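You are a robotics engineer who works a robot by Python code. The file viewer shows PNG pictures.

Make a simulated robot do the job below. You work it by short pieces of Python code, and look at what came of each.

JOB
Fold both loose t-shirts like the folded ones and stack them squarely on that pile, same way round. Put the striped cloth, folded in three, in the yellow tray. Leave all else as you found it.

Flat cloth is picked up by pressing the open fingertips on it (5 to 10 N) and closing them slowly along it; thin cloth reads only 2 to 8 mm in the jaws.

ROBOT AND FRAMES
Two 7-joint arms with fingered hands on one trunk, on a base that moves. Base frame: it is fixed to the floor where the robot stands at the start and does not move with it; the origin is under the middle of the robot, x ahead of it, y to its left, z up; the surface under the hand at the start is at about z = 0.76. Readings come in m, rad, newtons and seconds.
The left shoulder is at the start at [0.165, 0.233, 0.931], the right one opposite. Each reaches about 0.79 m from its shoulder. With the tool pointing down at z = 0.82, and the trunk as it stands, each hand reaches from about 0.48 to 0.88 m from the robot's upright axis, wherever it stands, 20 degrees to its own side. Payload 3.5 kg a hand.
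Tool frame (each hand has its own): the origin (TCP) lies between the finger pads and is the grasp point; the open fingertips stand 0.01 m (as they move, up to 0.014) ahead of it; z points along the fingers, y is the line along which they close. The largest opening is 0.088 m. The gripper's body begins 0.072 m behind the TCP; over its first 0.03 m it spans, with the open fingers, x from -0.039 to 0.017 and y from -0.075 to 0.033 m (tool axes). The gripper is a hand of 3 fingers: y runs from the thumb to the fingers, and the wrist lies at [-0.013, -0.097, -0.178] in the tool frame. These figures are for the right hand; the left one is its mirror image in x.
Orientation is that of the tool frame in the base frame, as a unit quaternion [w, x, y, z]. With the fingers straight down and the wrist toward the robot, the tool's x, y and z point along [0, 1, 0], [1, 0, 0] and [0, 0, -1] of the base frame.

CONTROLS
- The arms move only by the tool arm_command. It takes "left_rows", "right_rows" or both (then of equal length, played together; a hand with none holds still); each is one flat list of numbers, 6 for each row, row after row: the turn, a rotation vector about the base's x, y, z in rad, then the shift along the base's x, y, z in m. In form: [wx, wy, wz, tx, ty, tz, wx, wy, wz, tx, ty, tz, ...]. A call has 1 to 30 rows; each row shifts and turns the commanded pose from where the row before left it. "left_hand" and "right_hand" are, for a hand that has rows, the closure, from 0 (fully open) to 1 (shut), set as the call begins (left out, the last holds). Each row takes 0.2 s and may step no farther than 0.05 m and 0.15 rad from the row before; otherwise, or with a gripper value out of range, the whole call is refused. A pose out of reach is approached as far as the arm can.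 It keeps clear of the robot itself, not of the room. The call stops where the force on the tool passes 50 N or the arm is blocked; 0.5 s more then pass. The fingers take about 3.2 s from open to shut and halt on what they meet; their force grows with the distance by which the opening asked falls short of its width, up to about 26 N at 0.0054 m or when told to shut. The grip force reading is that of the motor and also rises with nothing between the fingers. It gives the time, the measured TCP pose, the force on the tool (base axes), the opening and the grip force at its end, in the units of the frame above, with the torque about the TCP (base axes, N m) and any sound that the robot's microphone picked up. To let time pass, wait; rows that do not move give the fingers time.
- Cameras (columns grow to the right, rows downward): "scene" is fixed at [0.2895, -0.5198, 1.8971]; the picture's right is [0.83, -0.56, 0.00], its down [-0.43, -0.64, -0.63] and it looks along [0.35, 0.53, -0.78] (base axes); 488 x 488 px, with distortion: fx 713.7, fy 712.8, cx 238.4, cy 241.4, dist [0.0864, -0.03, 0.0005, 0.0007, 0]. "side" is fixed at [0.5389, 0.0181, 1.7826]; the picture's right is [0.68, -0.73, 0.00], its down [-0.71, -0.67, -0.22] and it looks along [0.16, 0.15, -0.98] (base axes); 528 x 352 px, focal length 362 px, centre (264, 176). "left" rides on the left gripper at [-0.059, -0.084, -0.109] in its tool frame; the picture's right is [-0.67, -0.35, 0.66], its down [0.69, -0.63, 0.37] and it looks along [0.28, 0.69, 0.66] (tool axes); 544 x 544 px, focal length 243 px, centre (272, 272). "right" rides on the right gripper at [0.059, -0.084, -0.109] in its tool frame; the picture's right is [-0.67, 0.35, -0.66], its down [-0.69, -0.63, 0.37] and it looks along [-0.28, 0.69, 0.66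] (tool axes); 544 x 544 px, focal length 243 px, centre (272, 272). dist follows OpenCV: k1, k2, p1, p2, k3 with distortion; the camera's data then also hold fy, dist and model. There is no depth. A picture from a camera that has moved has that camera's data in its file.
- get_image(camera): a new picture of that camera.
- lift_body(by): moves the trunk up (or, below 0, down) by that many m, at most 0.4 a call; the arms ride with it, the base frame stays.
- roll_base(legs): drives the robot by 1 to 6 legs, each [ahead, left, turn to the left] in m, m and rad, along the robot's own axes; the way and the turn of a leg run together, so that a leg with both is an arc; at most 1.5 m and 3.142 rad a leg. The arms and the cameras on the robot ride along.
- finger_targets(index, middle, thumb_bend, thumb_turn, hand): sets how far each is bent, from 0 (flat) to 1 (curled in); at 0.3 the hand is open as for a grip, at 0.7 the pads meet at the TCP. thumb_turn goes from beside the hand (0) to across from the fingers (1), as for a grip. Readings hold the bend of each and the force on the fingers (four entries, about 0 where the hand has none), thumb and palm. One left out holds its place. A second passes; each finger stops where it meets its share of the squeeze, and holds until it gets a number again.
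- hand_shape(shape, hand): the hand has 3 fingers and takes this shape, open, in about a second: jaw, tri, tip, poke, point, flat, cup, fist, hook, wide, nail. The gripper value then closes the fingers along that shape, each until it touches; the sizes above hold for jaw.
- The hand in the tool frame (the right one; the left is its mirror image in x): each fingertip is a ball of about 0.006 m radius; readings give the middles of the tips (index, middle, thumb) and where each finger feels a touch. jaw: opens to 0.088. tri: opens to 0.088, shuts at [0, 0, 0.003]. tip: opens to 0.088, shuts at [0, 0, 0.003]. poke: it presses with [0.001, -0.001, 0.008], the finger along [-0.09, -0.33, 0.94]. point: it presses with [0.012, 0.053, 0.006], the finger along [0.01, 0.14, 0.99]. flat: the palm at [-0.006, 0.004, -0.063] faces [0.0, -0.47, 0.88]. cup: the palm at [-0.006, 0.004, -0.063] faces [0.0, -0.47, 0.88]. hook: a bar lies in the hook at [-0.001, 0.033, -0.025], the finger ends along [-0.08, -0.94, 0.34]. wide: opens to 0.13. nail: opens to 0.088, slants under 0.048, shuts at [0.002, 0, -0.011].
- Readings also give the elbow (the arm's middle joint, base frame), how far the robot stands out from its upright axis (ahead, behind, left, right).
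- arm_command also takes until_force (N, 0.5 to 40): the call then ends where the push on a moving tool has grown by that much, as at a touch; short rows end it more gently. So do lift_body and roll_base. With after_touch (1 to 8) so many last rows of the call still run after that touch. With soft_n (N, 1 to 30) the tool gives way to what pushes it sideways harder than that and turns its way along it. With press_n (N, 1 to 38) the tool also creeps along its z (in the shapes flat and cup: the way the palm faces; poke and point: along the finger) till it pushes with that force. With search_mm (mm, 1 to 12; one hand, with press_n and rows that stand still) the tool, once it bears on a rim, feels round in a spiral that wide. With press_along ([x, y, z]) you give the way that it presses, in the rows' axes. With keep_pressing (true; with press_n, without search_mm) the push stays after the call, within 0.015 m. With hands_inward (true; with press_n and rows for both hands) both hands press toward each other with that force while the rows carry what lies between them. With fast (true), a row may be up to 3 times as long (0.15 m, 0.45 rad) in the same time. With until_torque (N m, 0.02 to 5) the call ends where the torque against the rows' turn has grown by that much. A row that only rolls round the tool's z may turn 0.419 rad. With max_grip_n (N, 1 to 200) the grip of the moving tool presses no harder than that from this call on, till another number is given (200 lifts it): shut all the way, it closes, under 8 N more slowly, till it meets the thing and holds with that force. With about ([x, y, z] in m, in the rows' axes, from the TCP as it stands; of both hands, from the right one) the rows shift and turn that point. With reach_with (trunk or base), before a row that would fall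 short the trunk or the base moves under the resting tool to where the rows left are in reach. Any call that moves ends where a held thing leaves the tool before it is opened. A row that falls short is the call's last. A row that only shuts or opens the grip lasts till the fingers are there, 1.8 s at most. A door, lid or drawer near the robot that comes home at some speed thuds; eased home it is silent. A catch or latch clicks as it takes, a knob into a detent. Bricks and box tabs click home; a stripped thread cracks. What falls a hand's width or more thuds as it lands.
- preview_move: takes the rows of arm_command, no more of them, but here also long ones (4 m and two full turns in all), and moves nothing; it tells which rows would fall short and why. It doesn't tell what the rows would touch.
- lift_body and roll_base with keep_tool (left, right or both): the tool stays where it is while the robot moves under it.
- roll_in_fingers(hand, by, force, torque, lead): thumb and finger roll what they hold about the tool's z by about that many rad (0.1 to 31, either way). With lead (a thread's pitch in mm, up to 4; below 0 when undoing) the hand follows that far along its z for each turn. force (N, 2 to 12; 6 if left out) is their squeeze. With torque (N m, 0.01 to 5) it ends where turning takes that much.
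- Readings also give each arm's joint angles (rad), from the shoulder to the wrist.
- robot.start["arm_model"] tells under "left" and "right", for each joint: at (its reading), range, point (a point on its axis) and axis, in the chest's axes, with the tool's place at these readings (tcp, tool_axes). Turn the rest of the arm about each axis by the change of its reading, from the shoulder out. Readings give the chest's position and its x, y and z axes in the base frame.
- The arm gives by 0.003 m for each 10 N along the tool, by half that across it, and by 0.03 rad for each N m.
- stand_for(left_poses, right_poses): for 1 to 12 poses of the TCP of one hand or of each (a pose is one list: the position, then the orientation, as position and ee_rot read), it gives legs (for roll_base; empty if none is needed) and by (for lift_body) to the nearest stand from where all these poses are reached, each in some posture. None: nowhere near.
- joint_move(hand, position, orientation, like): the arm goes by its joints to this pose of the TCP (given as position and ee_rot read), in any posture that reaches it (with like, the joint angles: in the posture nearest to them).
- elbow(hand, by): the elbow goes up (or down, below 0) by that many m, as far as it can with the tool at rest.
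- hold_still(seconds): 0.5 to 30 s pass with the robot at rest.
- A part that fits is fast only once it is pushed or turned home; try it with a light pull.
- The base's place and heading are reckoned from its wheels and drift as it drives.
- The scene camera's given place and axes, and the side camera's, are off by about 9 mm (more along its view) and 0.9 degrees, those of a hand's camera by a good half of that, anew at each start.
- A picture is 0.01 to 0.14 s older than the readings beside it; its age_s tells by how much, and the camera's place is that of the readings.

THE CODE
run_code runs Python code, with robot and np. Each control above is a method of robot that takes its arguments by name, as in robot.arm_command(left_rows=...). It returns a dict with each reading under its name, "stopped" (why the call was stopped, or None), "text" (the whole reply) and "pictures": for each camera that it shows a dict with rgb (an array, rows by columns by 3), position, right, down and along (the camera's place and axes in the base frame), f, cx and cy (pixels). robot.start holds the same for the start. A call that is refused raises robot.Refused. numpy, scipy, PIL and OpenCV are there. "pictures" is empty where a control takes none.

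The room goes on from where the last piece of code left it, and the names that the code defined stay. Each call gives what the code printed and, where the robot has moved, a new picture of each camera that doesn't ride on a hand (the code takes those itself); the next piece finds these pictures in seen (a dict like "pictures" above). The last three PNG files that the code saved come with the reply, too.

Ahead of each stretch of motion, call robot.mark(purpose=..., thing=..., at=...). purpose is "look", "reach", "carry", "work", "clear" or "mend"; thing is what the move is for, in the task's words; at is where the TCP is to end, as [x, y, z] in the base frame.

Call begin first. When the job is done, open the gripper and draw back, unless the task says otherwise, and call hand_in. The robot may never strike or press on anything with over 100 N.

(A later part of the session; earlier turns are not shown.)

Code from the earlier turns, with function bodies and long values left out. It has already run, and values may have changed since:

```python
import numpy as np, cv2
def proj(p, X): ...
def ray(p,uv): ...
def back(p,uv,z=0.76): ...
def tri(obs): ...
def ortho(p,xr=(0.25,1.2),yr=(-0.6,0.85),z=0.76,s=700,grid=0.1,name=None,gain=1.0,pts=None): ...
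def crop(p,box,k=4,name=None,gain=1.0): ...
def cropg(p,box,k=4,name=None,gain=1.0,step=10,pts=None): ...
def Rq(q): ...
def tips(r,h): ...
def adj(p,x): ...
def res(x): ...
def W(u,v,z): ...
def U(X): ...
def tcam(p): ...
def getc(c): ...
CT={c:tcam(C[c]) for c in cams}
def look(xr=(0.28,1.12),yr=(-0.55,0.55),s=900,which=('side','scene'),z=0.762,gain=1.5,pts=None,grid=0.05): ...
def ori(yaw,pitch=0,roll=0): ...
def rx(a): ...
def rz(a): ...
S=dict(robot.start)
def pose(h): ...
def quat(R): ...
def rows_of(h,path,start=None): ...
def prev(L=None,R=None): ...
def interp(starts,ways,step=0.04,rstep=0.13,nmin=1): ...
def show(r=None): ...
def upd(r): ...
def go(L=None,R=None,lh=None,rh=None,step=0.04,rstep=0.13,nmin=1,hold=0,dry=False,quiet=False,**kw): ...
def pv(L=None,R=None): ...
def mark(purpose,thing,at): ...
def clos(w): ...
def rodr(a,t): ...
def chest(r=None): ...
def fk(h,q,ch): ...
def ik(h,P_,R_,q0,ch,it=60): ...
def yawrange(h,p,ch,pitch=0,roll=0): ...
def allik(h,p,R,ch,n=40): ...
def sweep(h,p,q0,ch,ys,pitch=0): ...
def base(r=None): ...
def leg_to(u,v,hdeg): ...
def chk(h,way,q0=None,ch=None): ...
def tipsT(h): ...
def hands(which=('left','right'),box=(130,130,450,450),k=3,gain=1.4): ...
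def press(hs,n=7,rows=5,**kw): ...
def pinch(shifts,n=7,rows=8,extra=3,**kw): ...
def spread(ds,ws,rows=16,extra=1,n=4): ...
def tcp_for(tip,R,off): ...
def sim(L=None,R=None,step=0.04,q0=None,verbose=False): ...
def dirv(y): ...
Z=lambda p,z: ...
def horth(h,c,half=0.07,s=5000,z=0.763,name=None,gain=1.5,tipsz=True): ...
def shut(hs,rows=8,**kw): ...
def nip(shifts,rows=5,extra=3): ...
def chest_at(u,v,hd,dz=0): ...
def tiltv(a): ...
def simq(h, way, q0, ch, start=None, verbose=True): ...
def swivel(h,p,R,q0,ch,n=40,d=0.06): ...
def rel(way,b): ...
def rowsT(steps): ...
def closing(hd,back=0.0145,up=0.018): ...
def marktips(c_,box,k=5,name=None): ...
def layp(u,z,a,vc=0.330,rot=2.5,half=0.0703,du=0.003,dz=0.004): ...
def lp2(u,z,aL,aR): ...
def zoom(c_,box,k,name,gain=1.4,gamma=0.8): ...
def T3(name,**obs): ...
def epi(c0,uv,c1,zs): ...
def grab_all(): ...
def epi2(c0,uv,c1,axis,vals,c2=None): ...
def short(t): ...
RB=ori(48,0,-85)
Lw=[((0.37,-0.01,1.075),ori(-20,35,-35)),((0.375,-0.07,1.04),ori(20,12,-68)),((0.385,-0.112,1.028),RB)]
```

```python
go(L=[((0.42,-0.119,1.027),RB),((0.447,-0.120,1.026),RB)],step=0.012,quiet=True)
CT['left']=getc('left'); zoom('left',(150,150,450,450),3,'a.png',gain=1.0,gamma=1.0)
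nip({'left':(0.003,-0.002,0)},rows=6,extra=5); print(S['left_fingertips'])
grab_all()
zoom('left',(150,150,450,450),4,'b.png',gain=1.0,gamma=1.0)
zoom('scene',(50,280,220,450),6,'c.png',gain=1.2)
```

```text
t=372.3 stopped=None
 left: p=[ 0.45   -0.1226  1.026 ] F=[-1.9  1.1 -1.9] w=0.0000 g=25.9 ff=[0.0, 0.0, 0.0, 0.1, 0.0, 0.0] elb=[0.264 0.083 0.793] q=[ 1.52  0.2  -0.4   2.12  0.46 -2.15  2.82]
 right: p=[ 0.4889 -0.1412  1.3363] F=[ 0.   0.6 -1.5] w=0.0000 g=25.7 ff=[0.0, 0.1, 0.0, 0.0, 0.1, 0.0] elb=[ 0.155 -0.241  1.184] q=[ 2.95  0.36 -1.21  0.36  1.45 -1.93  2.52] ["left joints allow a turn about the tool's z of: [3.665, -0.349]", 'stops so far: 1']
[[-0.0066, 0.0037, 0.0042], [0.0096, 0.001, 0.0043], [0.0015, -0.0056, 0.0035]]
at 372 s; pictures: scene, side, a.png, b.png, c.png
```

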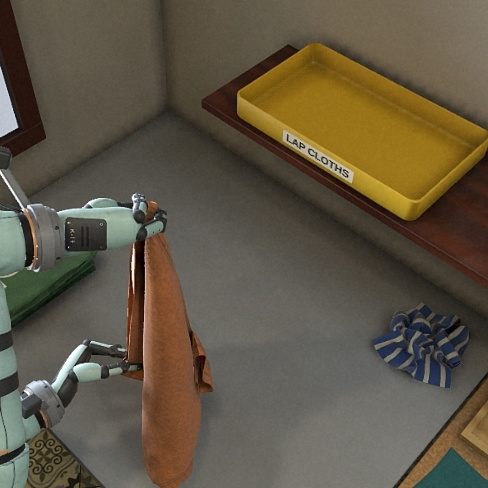

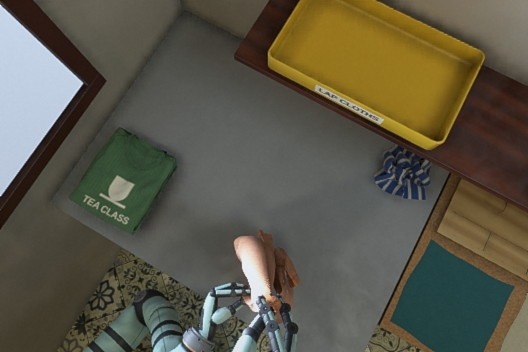

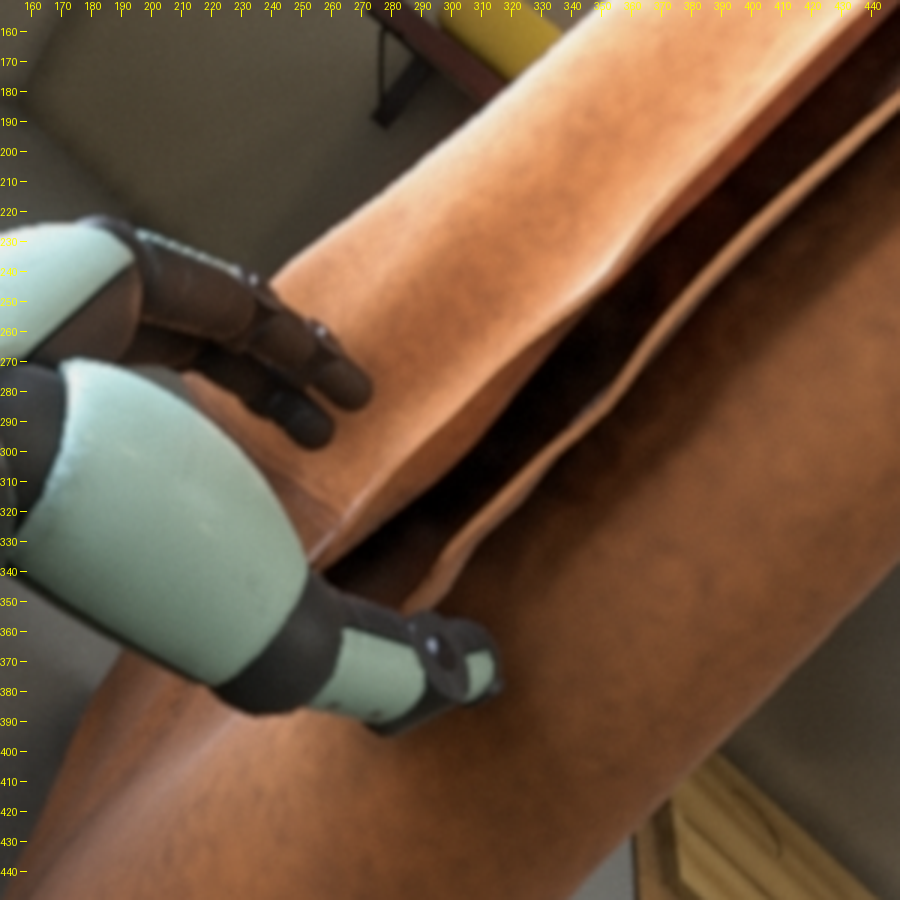

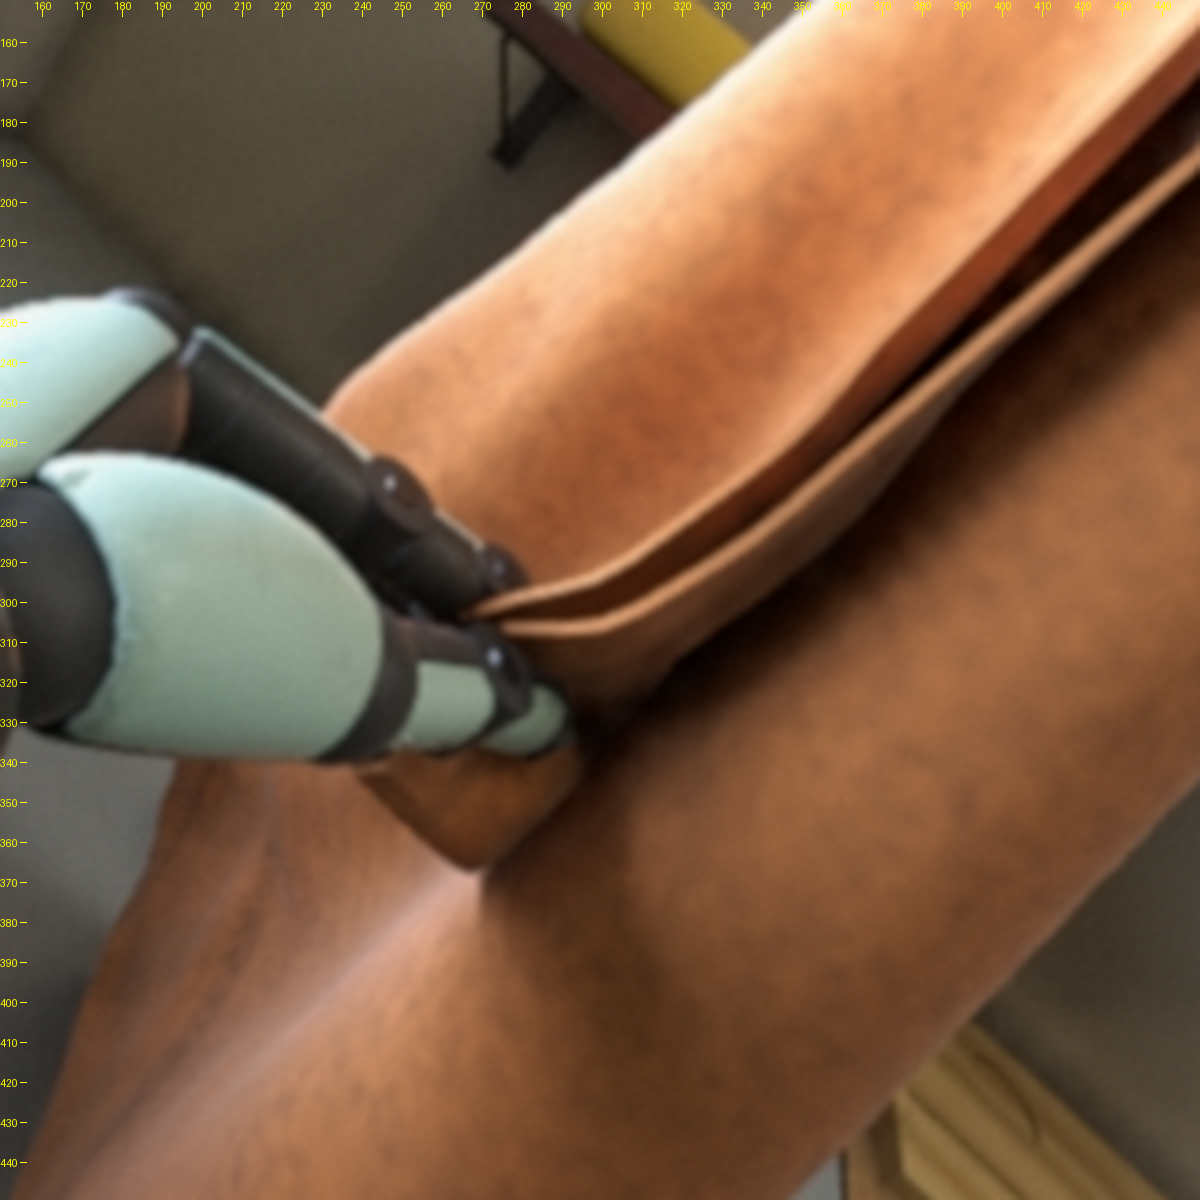

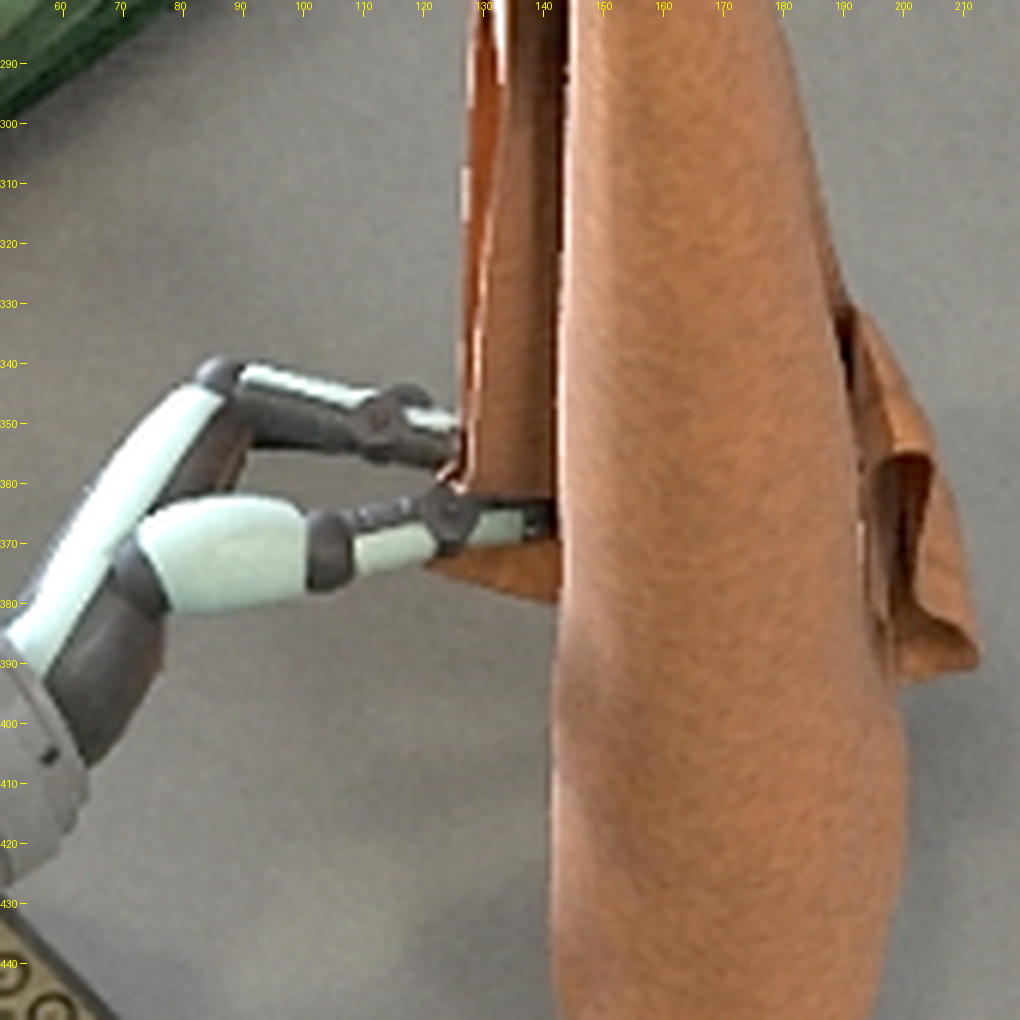

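```python
mark('work','orange t-shirt',(0.42,0.044,1.29))
def pair(c,ang,half,du=0):
    d=np.array([du,np.sin(np.radians(ang)),-np.cos(np.radians(ang))]); d/=np.linalg.norm(d); c=np.array(c)
    return c+half*d,c-half*d
a1=pair((0.455,-0.125,1.195),28,0.149,-0.1); a2=pair((0.435,-0.115,1.24),60,0.149,-0.05); a3=pair((0.42,-0.108,1.29),90,0.151)
Lw=[(a1[0],ori(25,10,-62)),(a2[0],ori(5,20,-35)),(a3[0],ori(-5,25,-10))]
Rw=[(a1[1],ori(-30,18,52)),(a2[1],ori(-8,22,38)),(a3[1],ori(8,25,22))]
print(a1,a2,a3)
sim(L=Lw,R=Rw,step=0.025)
```

```text
(array([ 0.4402, -0.0554,  1.0641]), array([ 0.4698, -0.1946,  1.3259])) (array([0.4276, 0.0139, 1.1656]), array([ 0.4424, -0.2439,  1.3144])) (array([0.42 , 0.043, 1.29 ]), array([ 0.42 , -0.259,  1.29 ]))
 left: maxerr 0.000 elbow zmin 0.798 v[0.06,0.19] end [0.24 0.13 1.12] wrist zmin 1.05 zmax 1.41 umax 0.27 vmax 0.10 qend [ 2.53  0.62 -0.06  1.08  1.66 -2.79  1.61] q4[1.08,2.14]
 right: maxerr 0.000 elbow zmin 1.143 v[-0.45,-0.29] end [ 0.19 -0.45  1.14] wrist zmin 1.40 zmax 1.41 umax 0.29 vmax -0.14 qend [ 2.65  1.03 -0.8   1.13  2.   -2.01  1.49] q4[0.63,1.13]
15 rows: every row is in reach
at 372 s; pictures: scene, side
```

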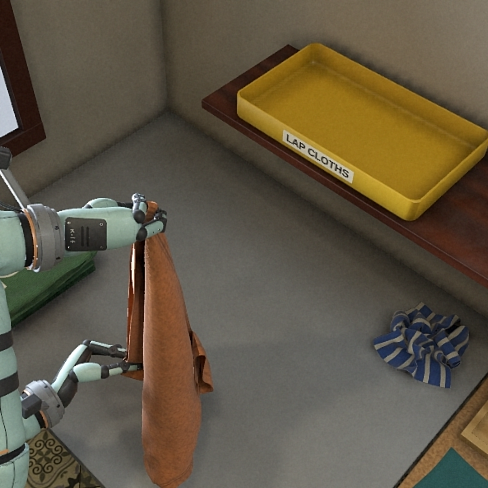

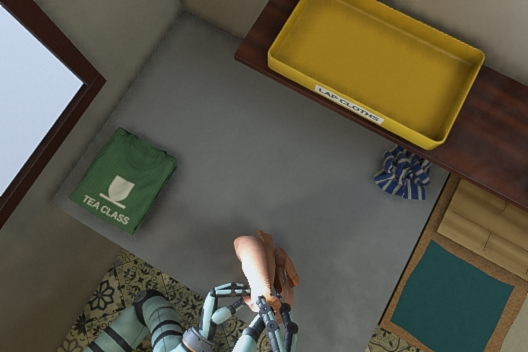

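```python
go(L=Lw[:1],R=Rw[:1],step=0.022)
r=upd(robot.elbow(hand='left',by=0.17)); show(r)
Lw2=[(a2[0],ori(3,24,-35)),(a3[0],ori(-5,32,-10))]
Rw2=[(a2[1],ori(-8,24,38)),(a3[1],ori(8,32,22))]
sim(L=Lw2,R=Rw2,step=0.025)
```

```text
t=374.2 stopped=None
 left: p=[ 0.4403 -0.0555  1.0644] F=[-0.9 -0.7 -1.3] w=0.0000 g=26.2 ff=[0.1, 0.0, 0.0, 0.0, 0.1, 0.0] elb=[0.284 0.073 0.849] q=[ 1.7   0.19  0.04  2.09  1.29 -2.76  2.62]
 right: p=[ 0.4693 -0.1959  1.3251] F=[-1.4  0.3 -2. ] w=0.0000 g=26.0 ff=[0.1, 0.1, 0.1, 0.0, 0.0, 0.0] elb=[ 0.192 -0.371  1.172] q=[ 2.78  0.77 -0.96  0.95  1.65 -2.02  2.31] ["left joints allow a turn about the tool's z of: [5.934, 0.0]", "right joints allow a turn about the tool's z of: [0.349, -2.094]", 'stops so far: 1']
t=375.9 stopped=None
 left: p=[ 0.4401 -0.0549  1.0641] F=[-0.8  0.5 -2.1] w=0.0000 g=25.8 ff=[0.1, 0.0, 0.0, 0.1, 0.0, 0.1] elb=[0.235 0.289 1.023] q=[ 2.1   1.16 -0.86  2.11  1.46 -1.76  2.92]
 right: p=[ 0.47   -0.1948  1.3248] F=[-1.5  0.1 -1.6] w=0.0000 g=25.6 ff=[0.1, 0.0, 0.0, 0.0, 0.0, 0.0] elb=[ 0.192 -0.37   1.172] q=[ 2.78  0.77 -0.96  0.94  1.65 -2.02  2.31] ['stops so far: 1']
 left: maxerr 0.000 elbow zmin 1.029 v[0.23,0.30] end [0.2  0.23 1.14] wrist zmin 1.15 zmax 1.39 umax 0.26 vmax 0.09 qend [ 2.63  1.01 -0.76  1.26  1.83 -2.1   1.47] q4[1.26,2.06]
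 right: maxerr 0.000 elbow zmin 1.128 v[-0.46,-0.39] end [ 0.2  -0.46  1.13] wrist zmin 1.38 zmax 1.40 umax 0.28 vmax -0.24 qend [ 2.58  1.06 -0.73  1.29  1.87 -1.97  1.55] q4[0.98,1.29]
11 rows: every row is in reach
at 376 s; pictures: scene, side
```

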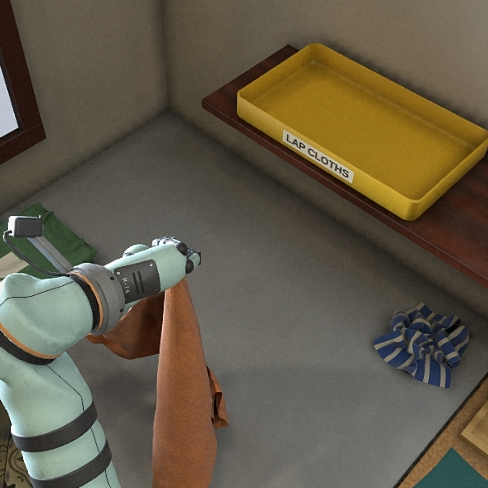

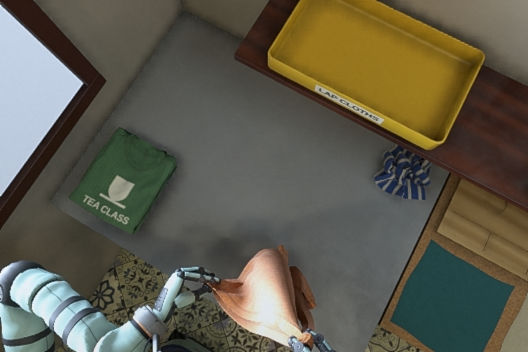

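```python
go(L=Lw2,R=Rw2,step=0.022)
print(S['right_fingertips'])
hands(box=(0,0,544,544),k=2)
```

```text
t=380.8 stopped=None
 left: p=[0.4207 0.0422 1.2903] F=[-0.6 -0.6 -0.8] w=0.0000 g=25.4 ff=[0.1, 0.1, 0.1, 0.0, 0.0, 0.0] elb=[0.196 0.228 1.143] q=[ 2.65  1.01 -0.77  1.25  1.85 -2.11  1.48]
 right: p=[ 0.4192 -0.2595  1.2899] F=[ 0.1  1.3 -0.5] w=0.0000 g=26.0 ff=[0.0, 0.0, 0.0, 0.0, 0.1, 0.1] elb=[ 0.197 -0.463  1.131] q=[ 2.59  1.06 -0.72  1.29  1.88 -2.    1.57] ["left joints allow a turn about the tool's z of: [1.396, -1.222]", "right joints allow a turn about the tool's z of: [1.222, -1.571]", 'stops so far: 1']
[[0.0039, -0.0109, -0.0024], [-0.0109, 0.0063, 0.0059], [-0.0071, 0.0027, 0.0003]]
at 381 s; pictures: scene, side, h_left.png, h_right.png
```

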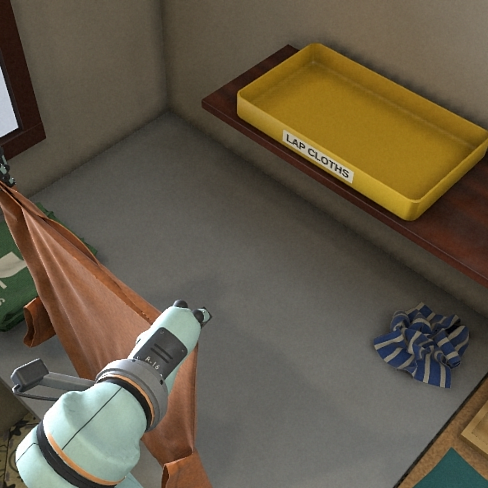

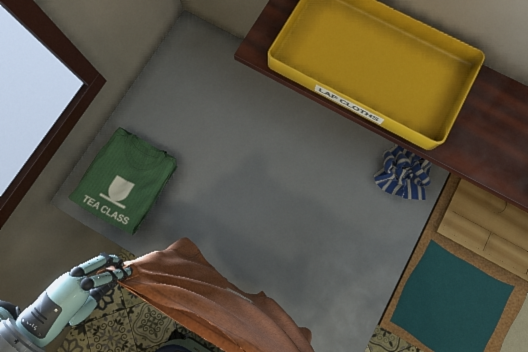

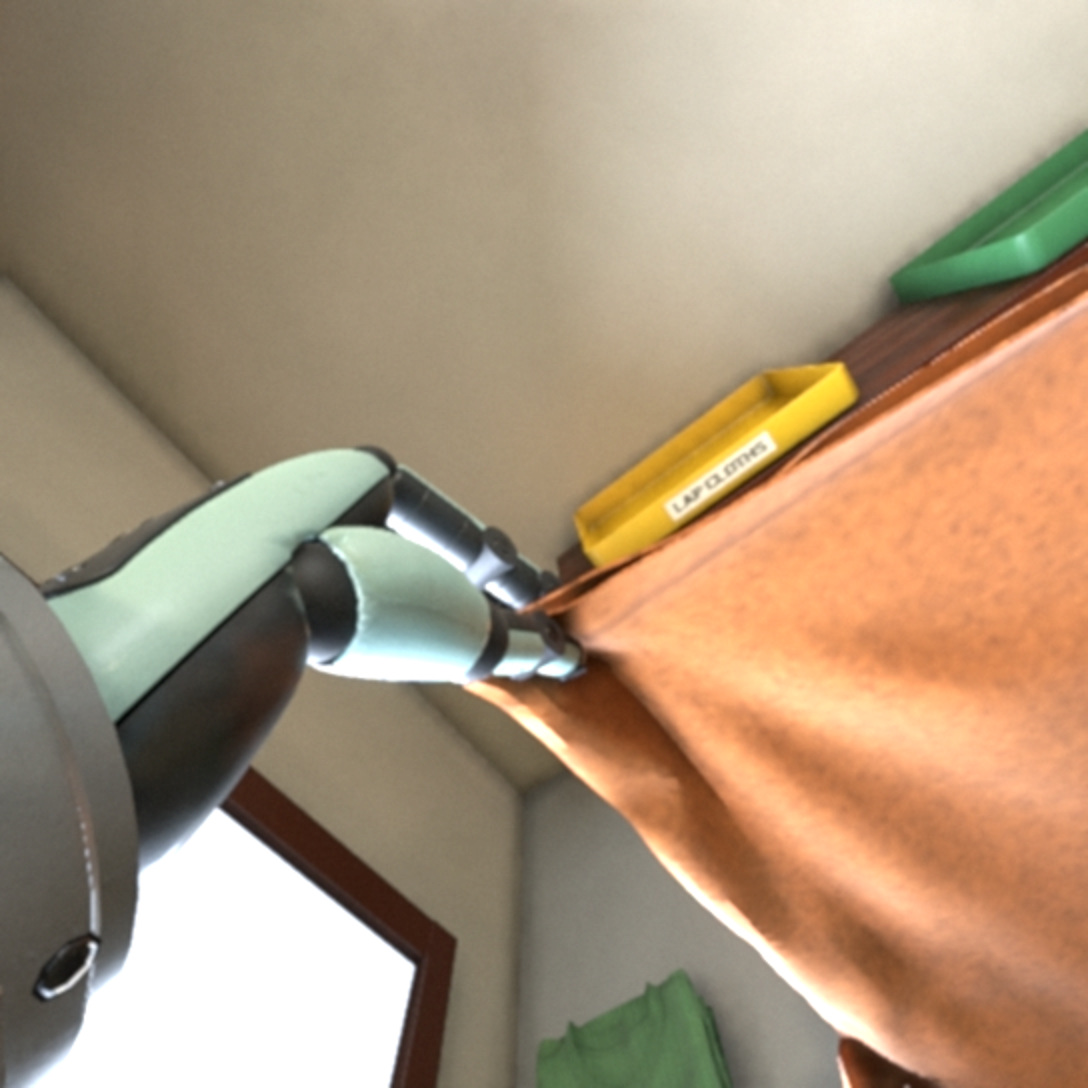

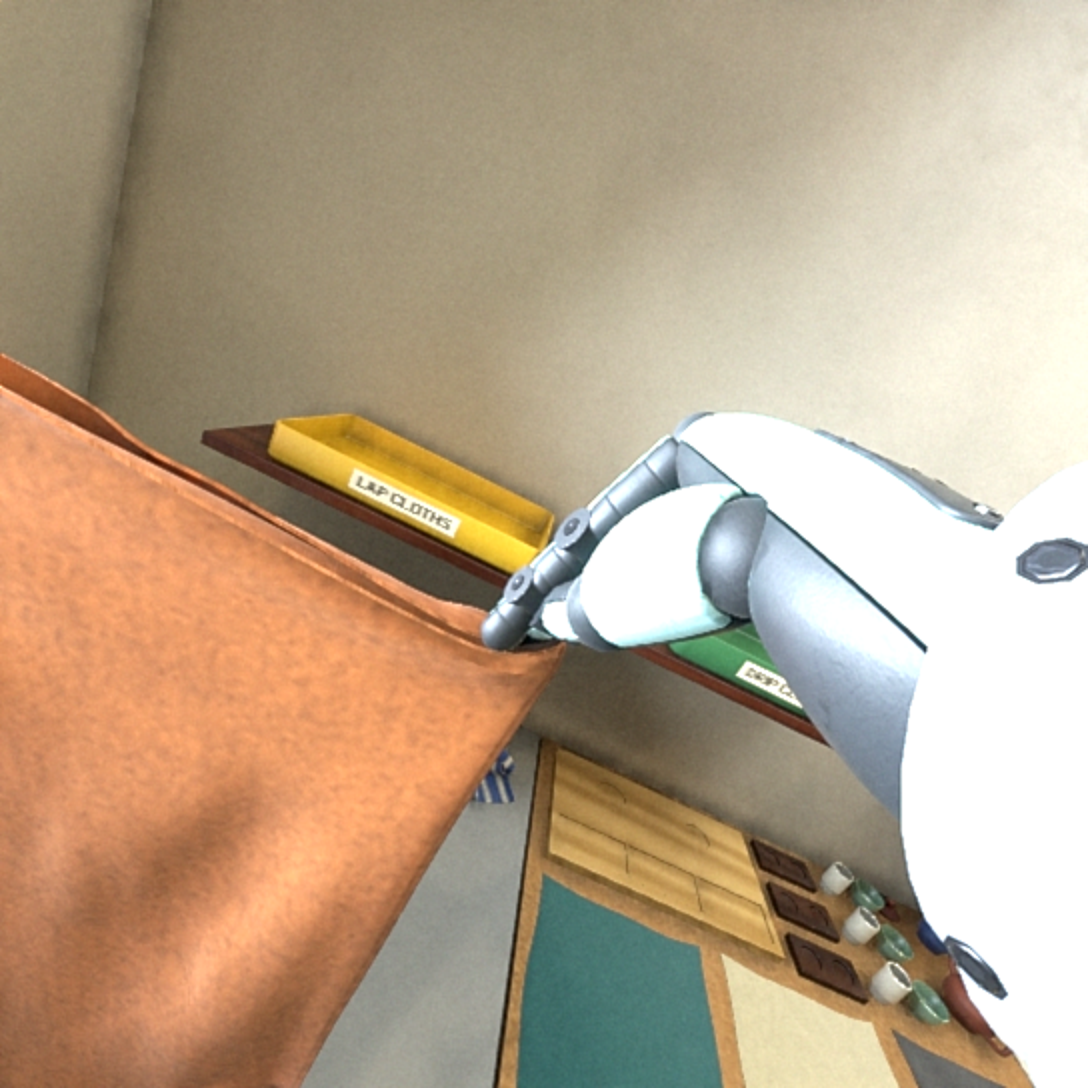

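```python
mark('work','orange t-shirt',(0.30,0.066,0.88))
r=upd(robot.roll_base(legs=[leg_to(-0.275,-0.087,0)])); show(r); print(base())
Lw=[((0.285,0.066,1.24),ori(-5,28,-10)),((0.285,0.066,1.05),ori(-5,15,-8)),((0.30,0.066,0.90),ori(-6,5,-6))]
Rw=[((0.285,-0.237,1.25),ori(8,28,22)),((0.285,-0.237,1.06),ori(8,15,20)),((0.305,-0.237,0.91),ori(8,5,16))]
sim(L=Lw,R=Rw,step=0.03)
```

```text
t=383.1 stopped=None
 left: p=[0.3166 0.0621 1.2896] F=[-0.3 -1.7  0.7] w=0.0000 g=26.1 ff=[0.1, 0.0, 0.0, 0.0, 0.1, 0.0] elb=[0.091 0.248 1.143] q=[ 2.65  1.01 -0.77  1.25  1.85 -2.11  1.47]
 right: p=[ 0.3148 -0.2394  1.2891] F=[ 0.7 -0.5  0.1] w=0.0000 g=26.5 ff=[0.0, 0.0, 0.0, 0.1, 0.0, 0.0] elb=[ 0.092 -0.444  1.13 ] q=[ 2.59  1.06 -0.72  1.3   1.87 -1.99  1.57] ['stops so far: 1']
(np.float64(-0.27320714635584875), np.float64(-0.08915416524253832), np.float64(-0.07197071199106476))
 left: maxerr 0.000 elbow zmin 0.983 v[0.27,0.36] end [0.09 0.36 0.98] wrist zmin 1.07 zmax 1.37 umax 0.19 vmax 0.11 qend [ 1.84  1.36 -0.85  2.15  1.82 -1.75  1.73] q4[1.41,2.15]
 right: maxerr 0.000 elbow zmin 0.968 v[-0.55,-0.46] end [ 0.08 -0.55  0.97] wrist zmin 1.07 zmax 1.36 umax 0.20 vmax -0.31 qend [ 1.73  1.37 -0.73  2.11  1.82 -1.58  1.63] q4[1.41,2.11]
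15 rows: every row is in reach
at 383 s; pictures: scene, side
```

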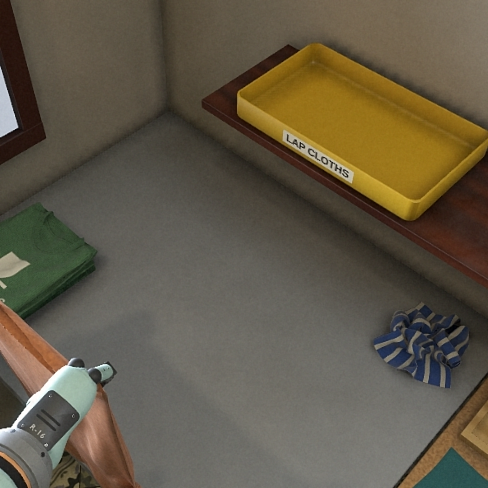

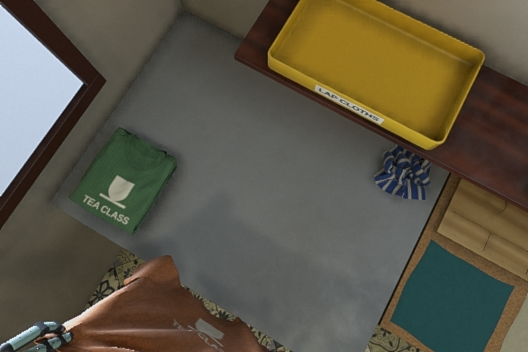

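```python
Lw=[((0.26,0.066,1.27),ori(-5,28,-10)),((0.26,0.066,1.12),ori(-5,16,-8)),((0.29,0.066,0.92),ori(-6,3,-6)),((0.39,0.066,0.85),ori(-6,0,-6))]
Rw=[((0.26,-0.237,1.28),ori(8,28,22)),((0.26,-0.237,1.13),ori(8,16,20)),((0.295,-0.237,0.93),ori(8,3,16)),((0.398,-0.237,0.855),ori(8,0,12))]
sim(L=Lw,R=Rw,step=0.03)
go(L=Lw,R=Rw,step=0.025)
hands(box=(0,0,544,544),k=2)
```

```text
left: maxerr 0.000 elbow zmin 0.943 v[0.26,0.36] end [0.13 0.33 0.94] wrist zmin 1.03 zmax 1.38 umax 0.30 vmax 0.11 qend [ 1.75  1.15 -0.89  1.77  1.69 -1.66  1.44] q4[1.36,2.14]
 right: maxerr 0.000 elbow zmin 0.931 v[-0.55,-0.45] end [ 0.13 -0.51  0.93] wrist zmin 1.03 zmax 1.38 umax 0.31 vmax -0.30 qend [ 1.71  1.12 -0.81  1.71  1.71 -1.58  1.35] q4[1.38,2.10]
19 rows: every row is in reach
t=392.0 stopped=None
 left: p=[0.3898 0.0662 0.8498] F=[-0.2 -0.9 -0.4] w=0.0000 g=25.6 ff=[0.0, 0.0, 0.0, 0.1, 0.1, 0.0] elb=[0.129 0.331 0.95 ] q=[ 1.77  1.17 -0.9   1.8   1.69 -1.65  1.46]
 right: p=[ 0.3979 -0.2361  0.855 ] F=[-1.4  0.6 -0.4] w=0.0000 g=25.5 ff=[0.0, 0.0, 0.0, 0.0, 0.0, 0.1] elb=[ 0.13  -0.508  0.936] q=[ 1.72  1.14 -0.82  1.73  1.72 -1.58  1.36] ["left joints allow a turn about the tool's z of: [1.92, -1.745]", "right joints allow a turn about the tool's z of: [1.745, -1.92]", 'stops so far: 1']
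at 392 s; pictures: scene, side, h_left.png, h_right.png
```

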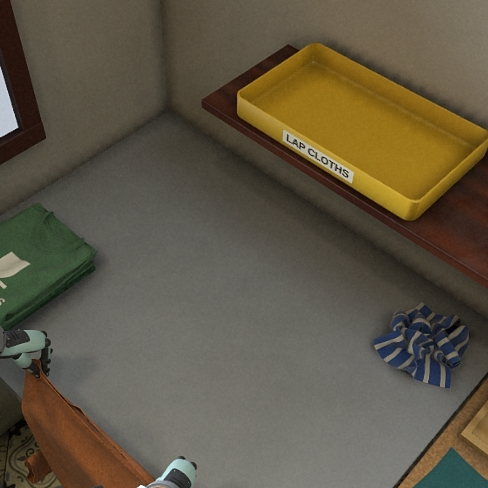

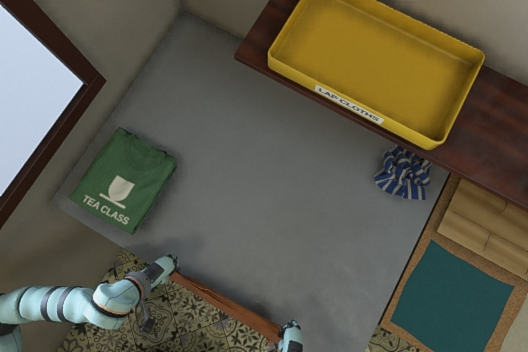

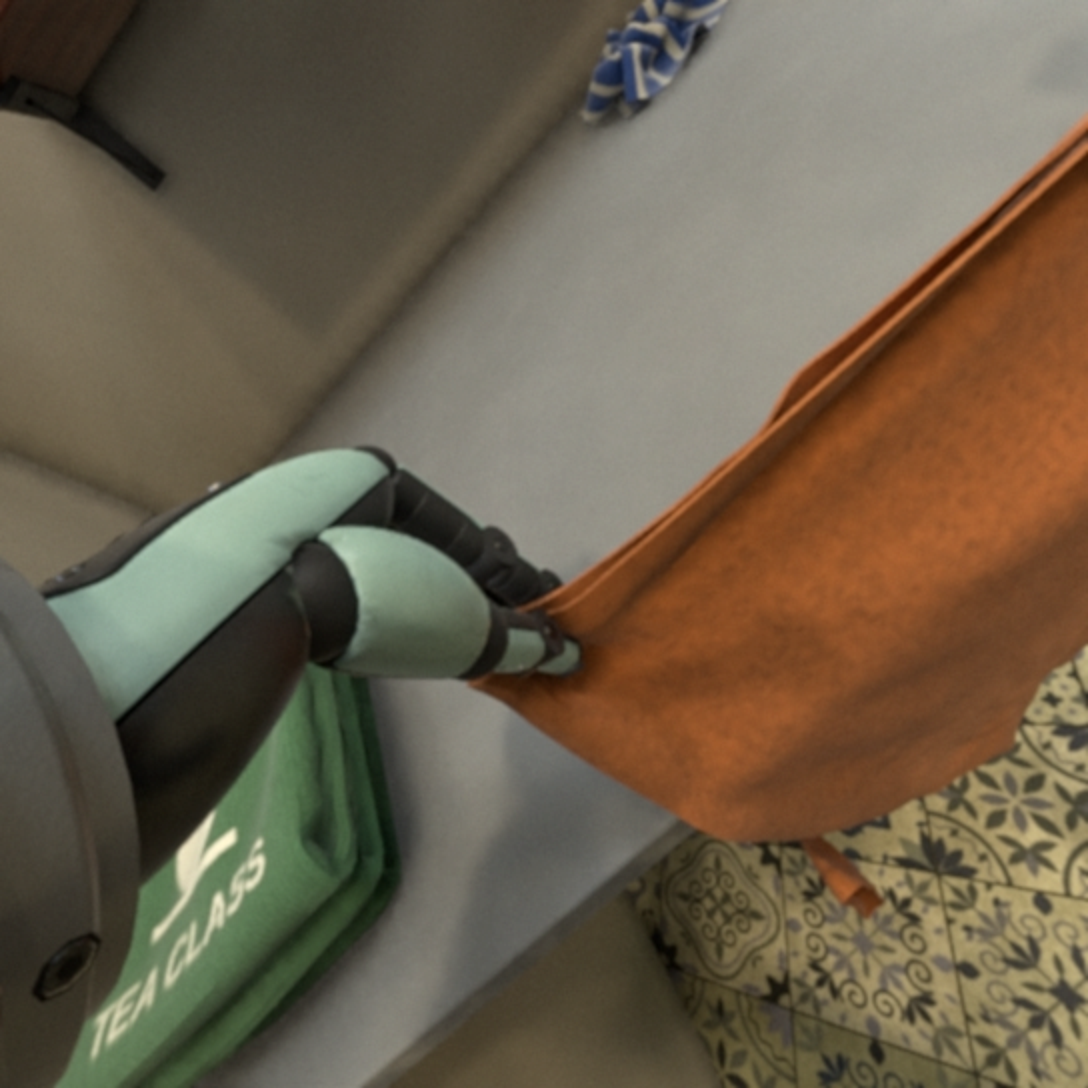

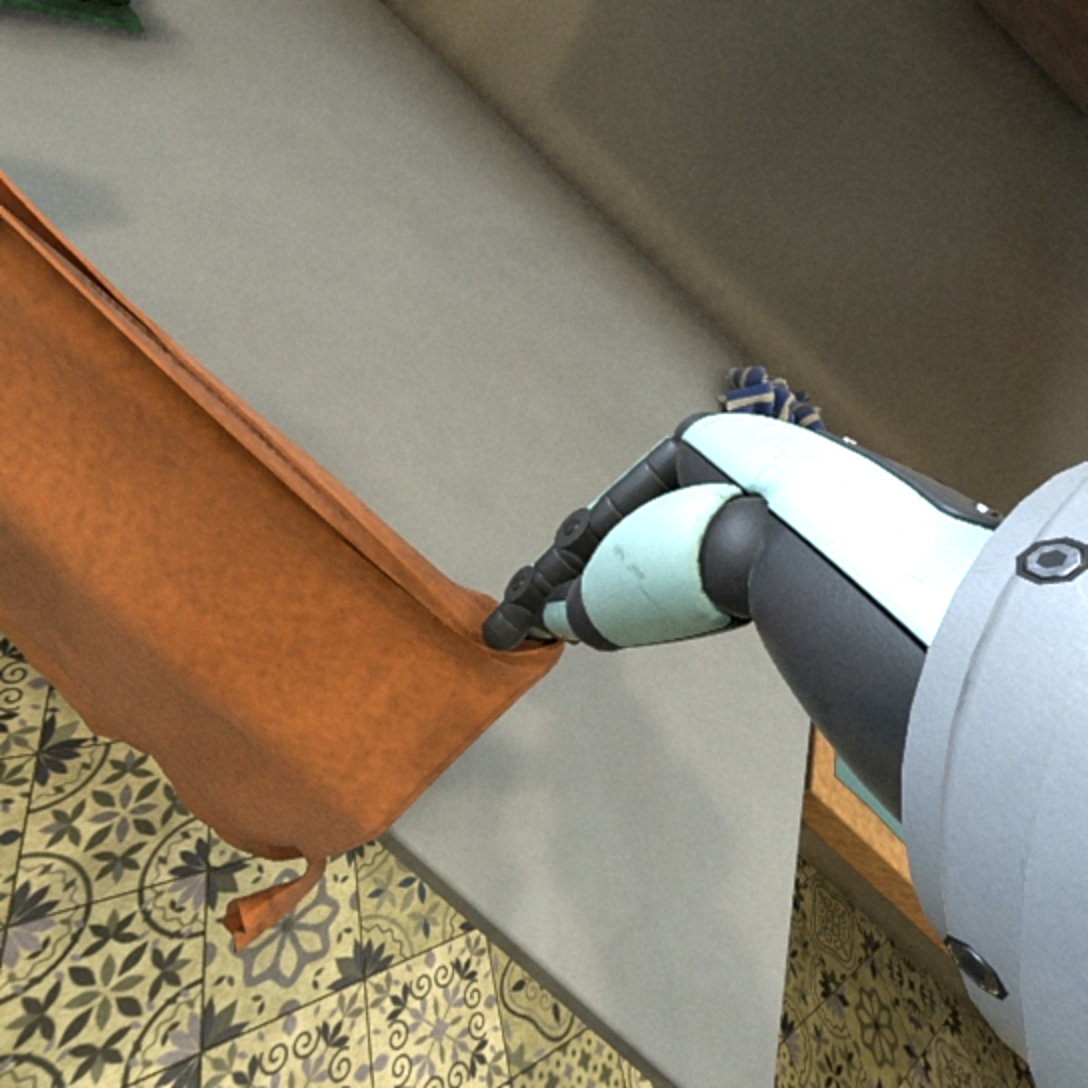

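```python
mark('work','orange t-shirt',(0.80,0.066,0.80))
Lw=[((0.48,0.066,0.825),ori(-6,3,-6))]; Rw=[((0.49,-0.238,0.828),ori(8,3,12))]
sim(L=Lw,R=Rw,step=0.02)
go(L=Lw,R=Rw,step=0.02)
r=upd(robot.roll_base(legs=[leg_to(-0.075,-0.088,0)])); show(r); print(base())
look((0.2,1.0),(-0.48,0.3),s=1300)
```

```text
left: maxerr 0.000 elbow zmin 0.922 v[0.28,0.32] end [0.16 0.28 0.92] wrist zmin 1.00 zmax 1.02 umax 0.38 vmax 0.11 qend [ 1.75  0.95 -0.89  1.38  1.51 -1.47  1.15] q4[1.38,1.70]
 right: maxerr 0.000 elbow zmin 0.912 v[-0.50,-0.45] end [ 0.16 -0.45  0.91] wrist zmin 0.99 zmax 1.02 umax 0.39 vmax -0.30 qend [ 1.73  0.91 -0.82  1.28  1.56 -1.41  1.04] q4[1.28,1.63]
5 rows: every row is in reach
t=394.1 stopped=None
 left: p=[0.4794 0.0664 0.8251] F=[ 0.2 -0.8  0.6] w=0.0000 g=26.1 ff=[0.0, 0.0, 0.0, 0.0, 0.0, 0.0] elb=[0.16  0.286 0.925] q=[ 1.76  0.97 -0.89  1.4   1.52 -1.49  1.18]
 right: p=[ 0.4898 -0.2379  0.8288] F=[-1.6  1.7  0.6] w=0.0000 g=25.8 ff=[0.0, 0.0, 0.1, 0.1, 0.0, 0.0] elb=[ 0.16  -0.458  0.915] q=[ 1.73  0.93 -0.82  1.32  1.55 -1.42  1.08] ["left joints allow a turn about the tool's z of: [1.396, -1.571]", "right joints allow a turn about the tool's z of: [1.396, -1.222]", 'stops so far: 1']
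t=396.5 stopped=None
 left: p=[0.6762 0.0683 0.8251] F=[-0.  -1.3  0. ] w=0.0000 g=25.9 ff=[0.1, 0.1, 0.1, 0.0, 0.0, 0.1] elb=[0.355 0.287 0.925] q=[ 1.76  0.97 -0.89  1.4   1.52 -1.48  1.18]
 right: p=[ 0.687  -0.2363  0.8289] F=[-0.8  0.3 -0.4] w=0.0000 g=25.7 ff=[0.1, 0.0, 0.1, 0.0, 0.0, 0.0] elb=[ 0.359 -0.457  0.915] q=[ 1.73  0.93 -0.82  1.32  1.55 -1.42  1.08] ['stops so far: 1']
(np.float64(-0.0771726552112705), np.float64(-0.09082995809556649), np.float64(-0.1865622710172295))
at 397 s; pictures: scene, side, o_side.png, o_scene.png
```

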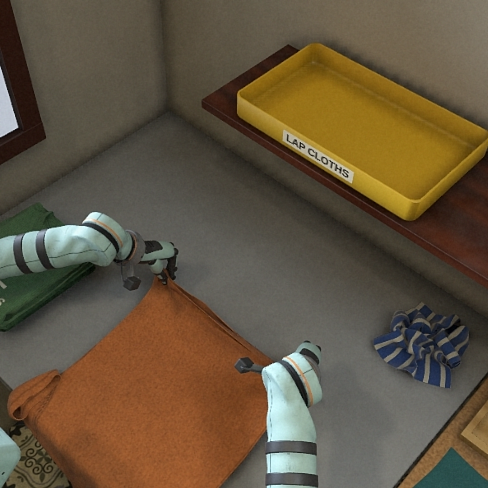

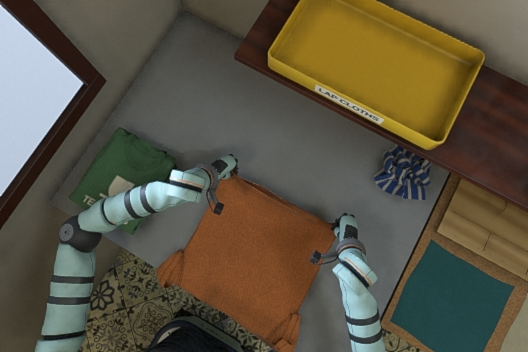

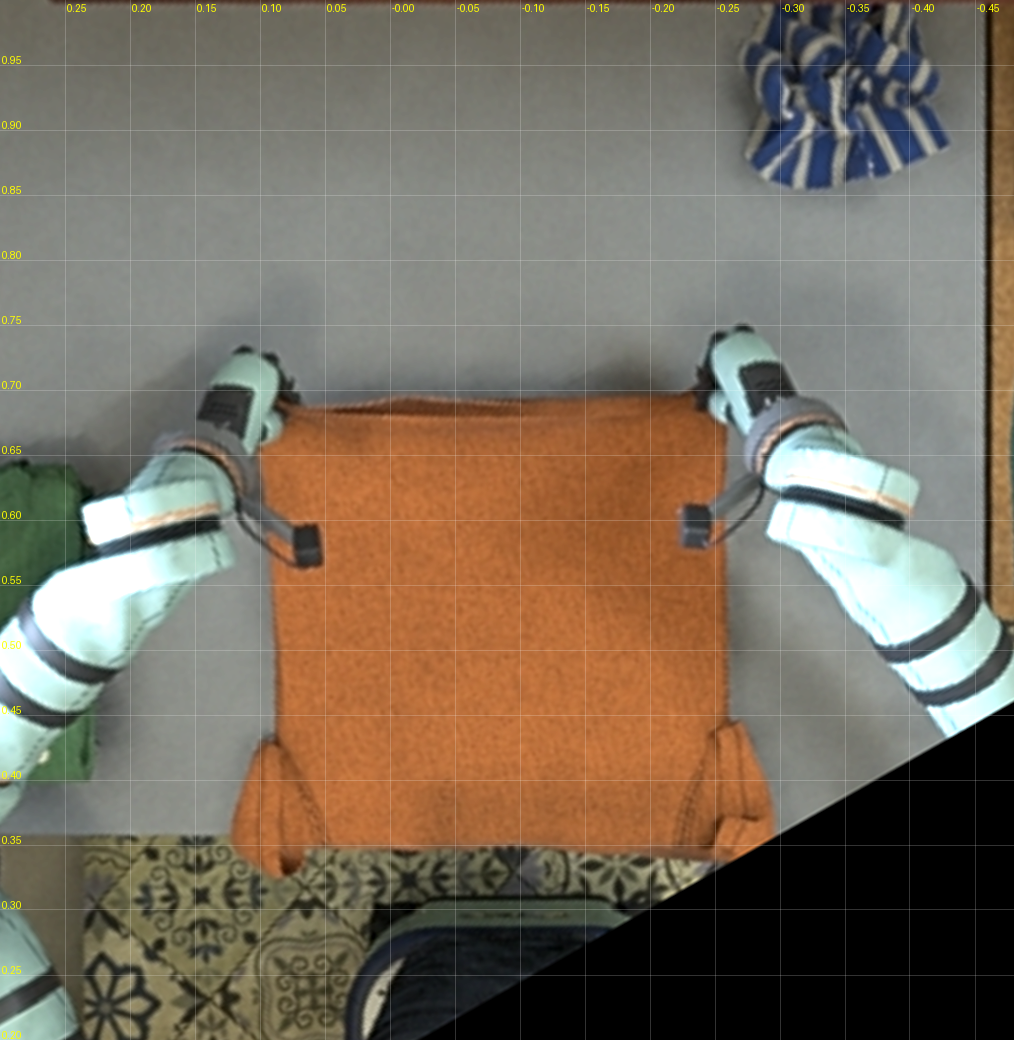

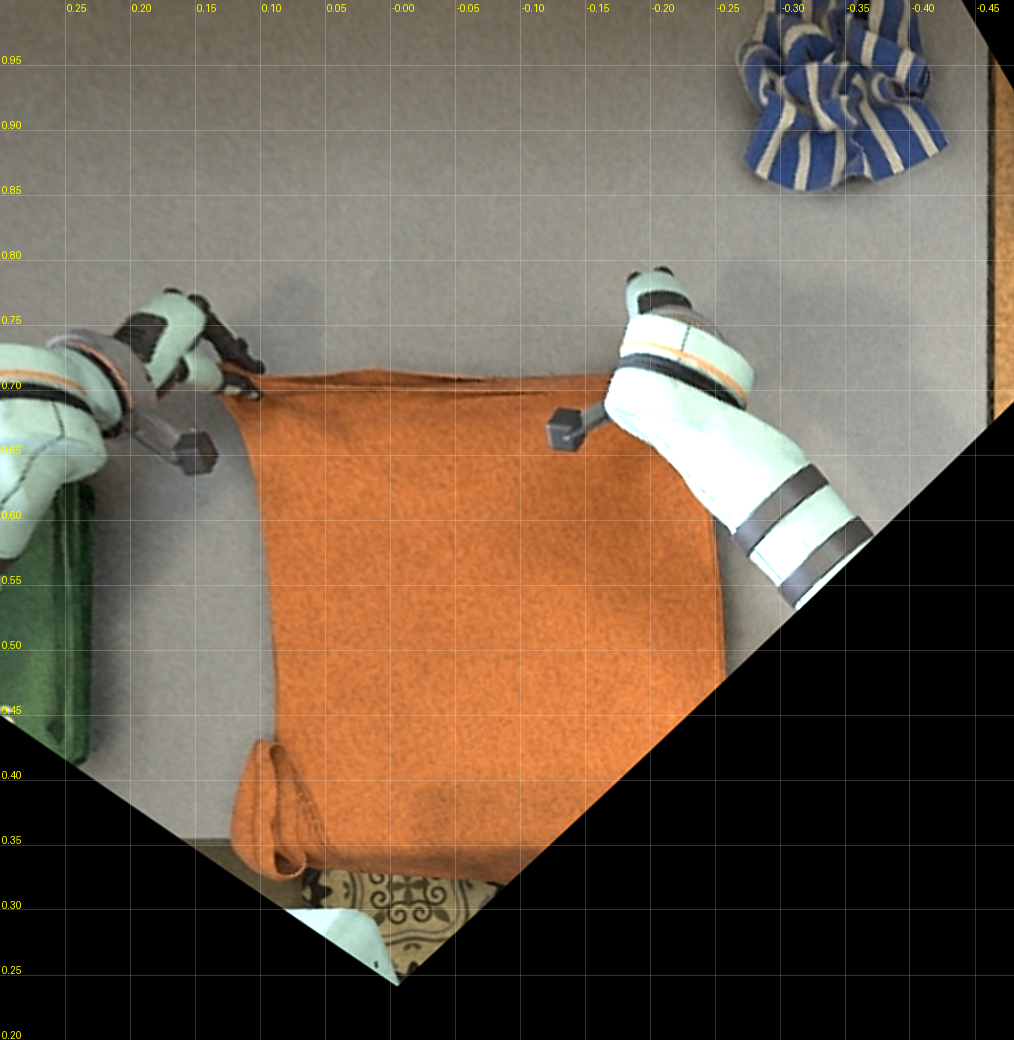

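```python
r=upd(robot.roll_base(legs=[leg_to(0.055,-0.089,0)])); show(r); print(base())
look((0.25,1.0),(-0.48,0.3),s=1400)
```

```text
t=399.5 stopped=None
 left: p=[0.8077 0.0714 0.8252] F=[-0.5 -0.7  1.6] w=0.0000 g=26.3 ff=[0.0, 0.0, 0.1, 0.0, 0.0, 0.0] elb=[0.486 0.289 0.925] q=[ 1.76  0.97 -0.89  1.4   1.52 -1.49  1.18]
 right: p=[ 0.8191 -0.2331  0.8291] F=[-0.9  0.9  0.3] w=0.0000 g=26.0 ff=[0.1, 0.0, 0.0, 0.0, 0.0, 0.0] elb=[ 0.491 -0.456  0.915] q=[ 1.73  0.93 -0.82  1.32  1.55 -1.42  1.08] ['stops so far: 1']
(np.float64(0.05240064093008), np.float64(-0.09072542548876156), np.float64(0.443691303626675))
at 400 s; pictures: scene, side, o_side.png, o_scene.png
```

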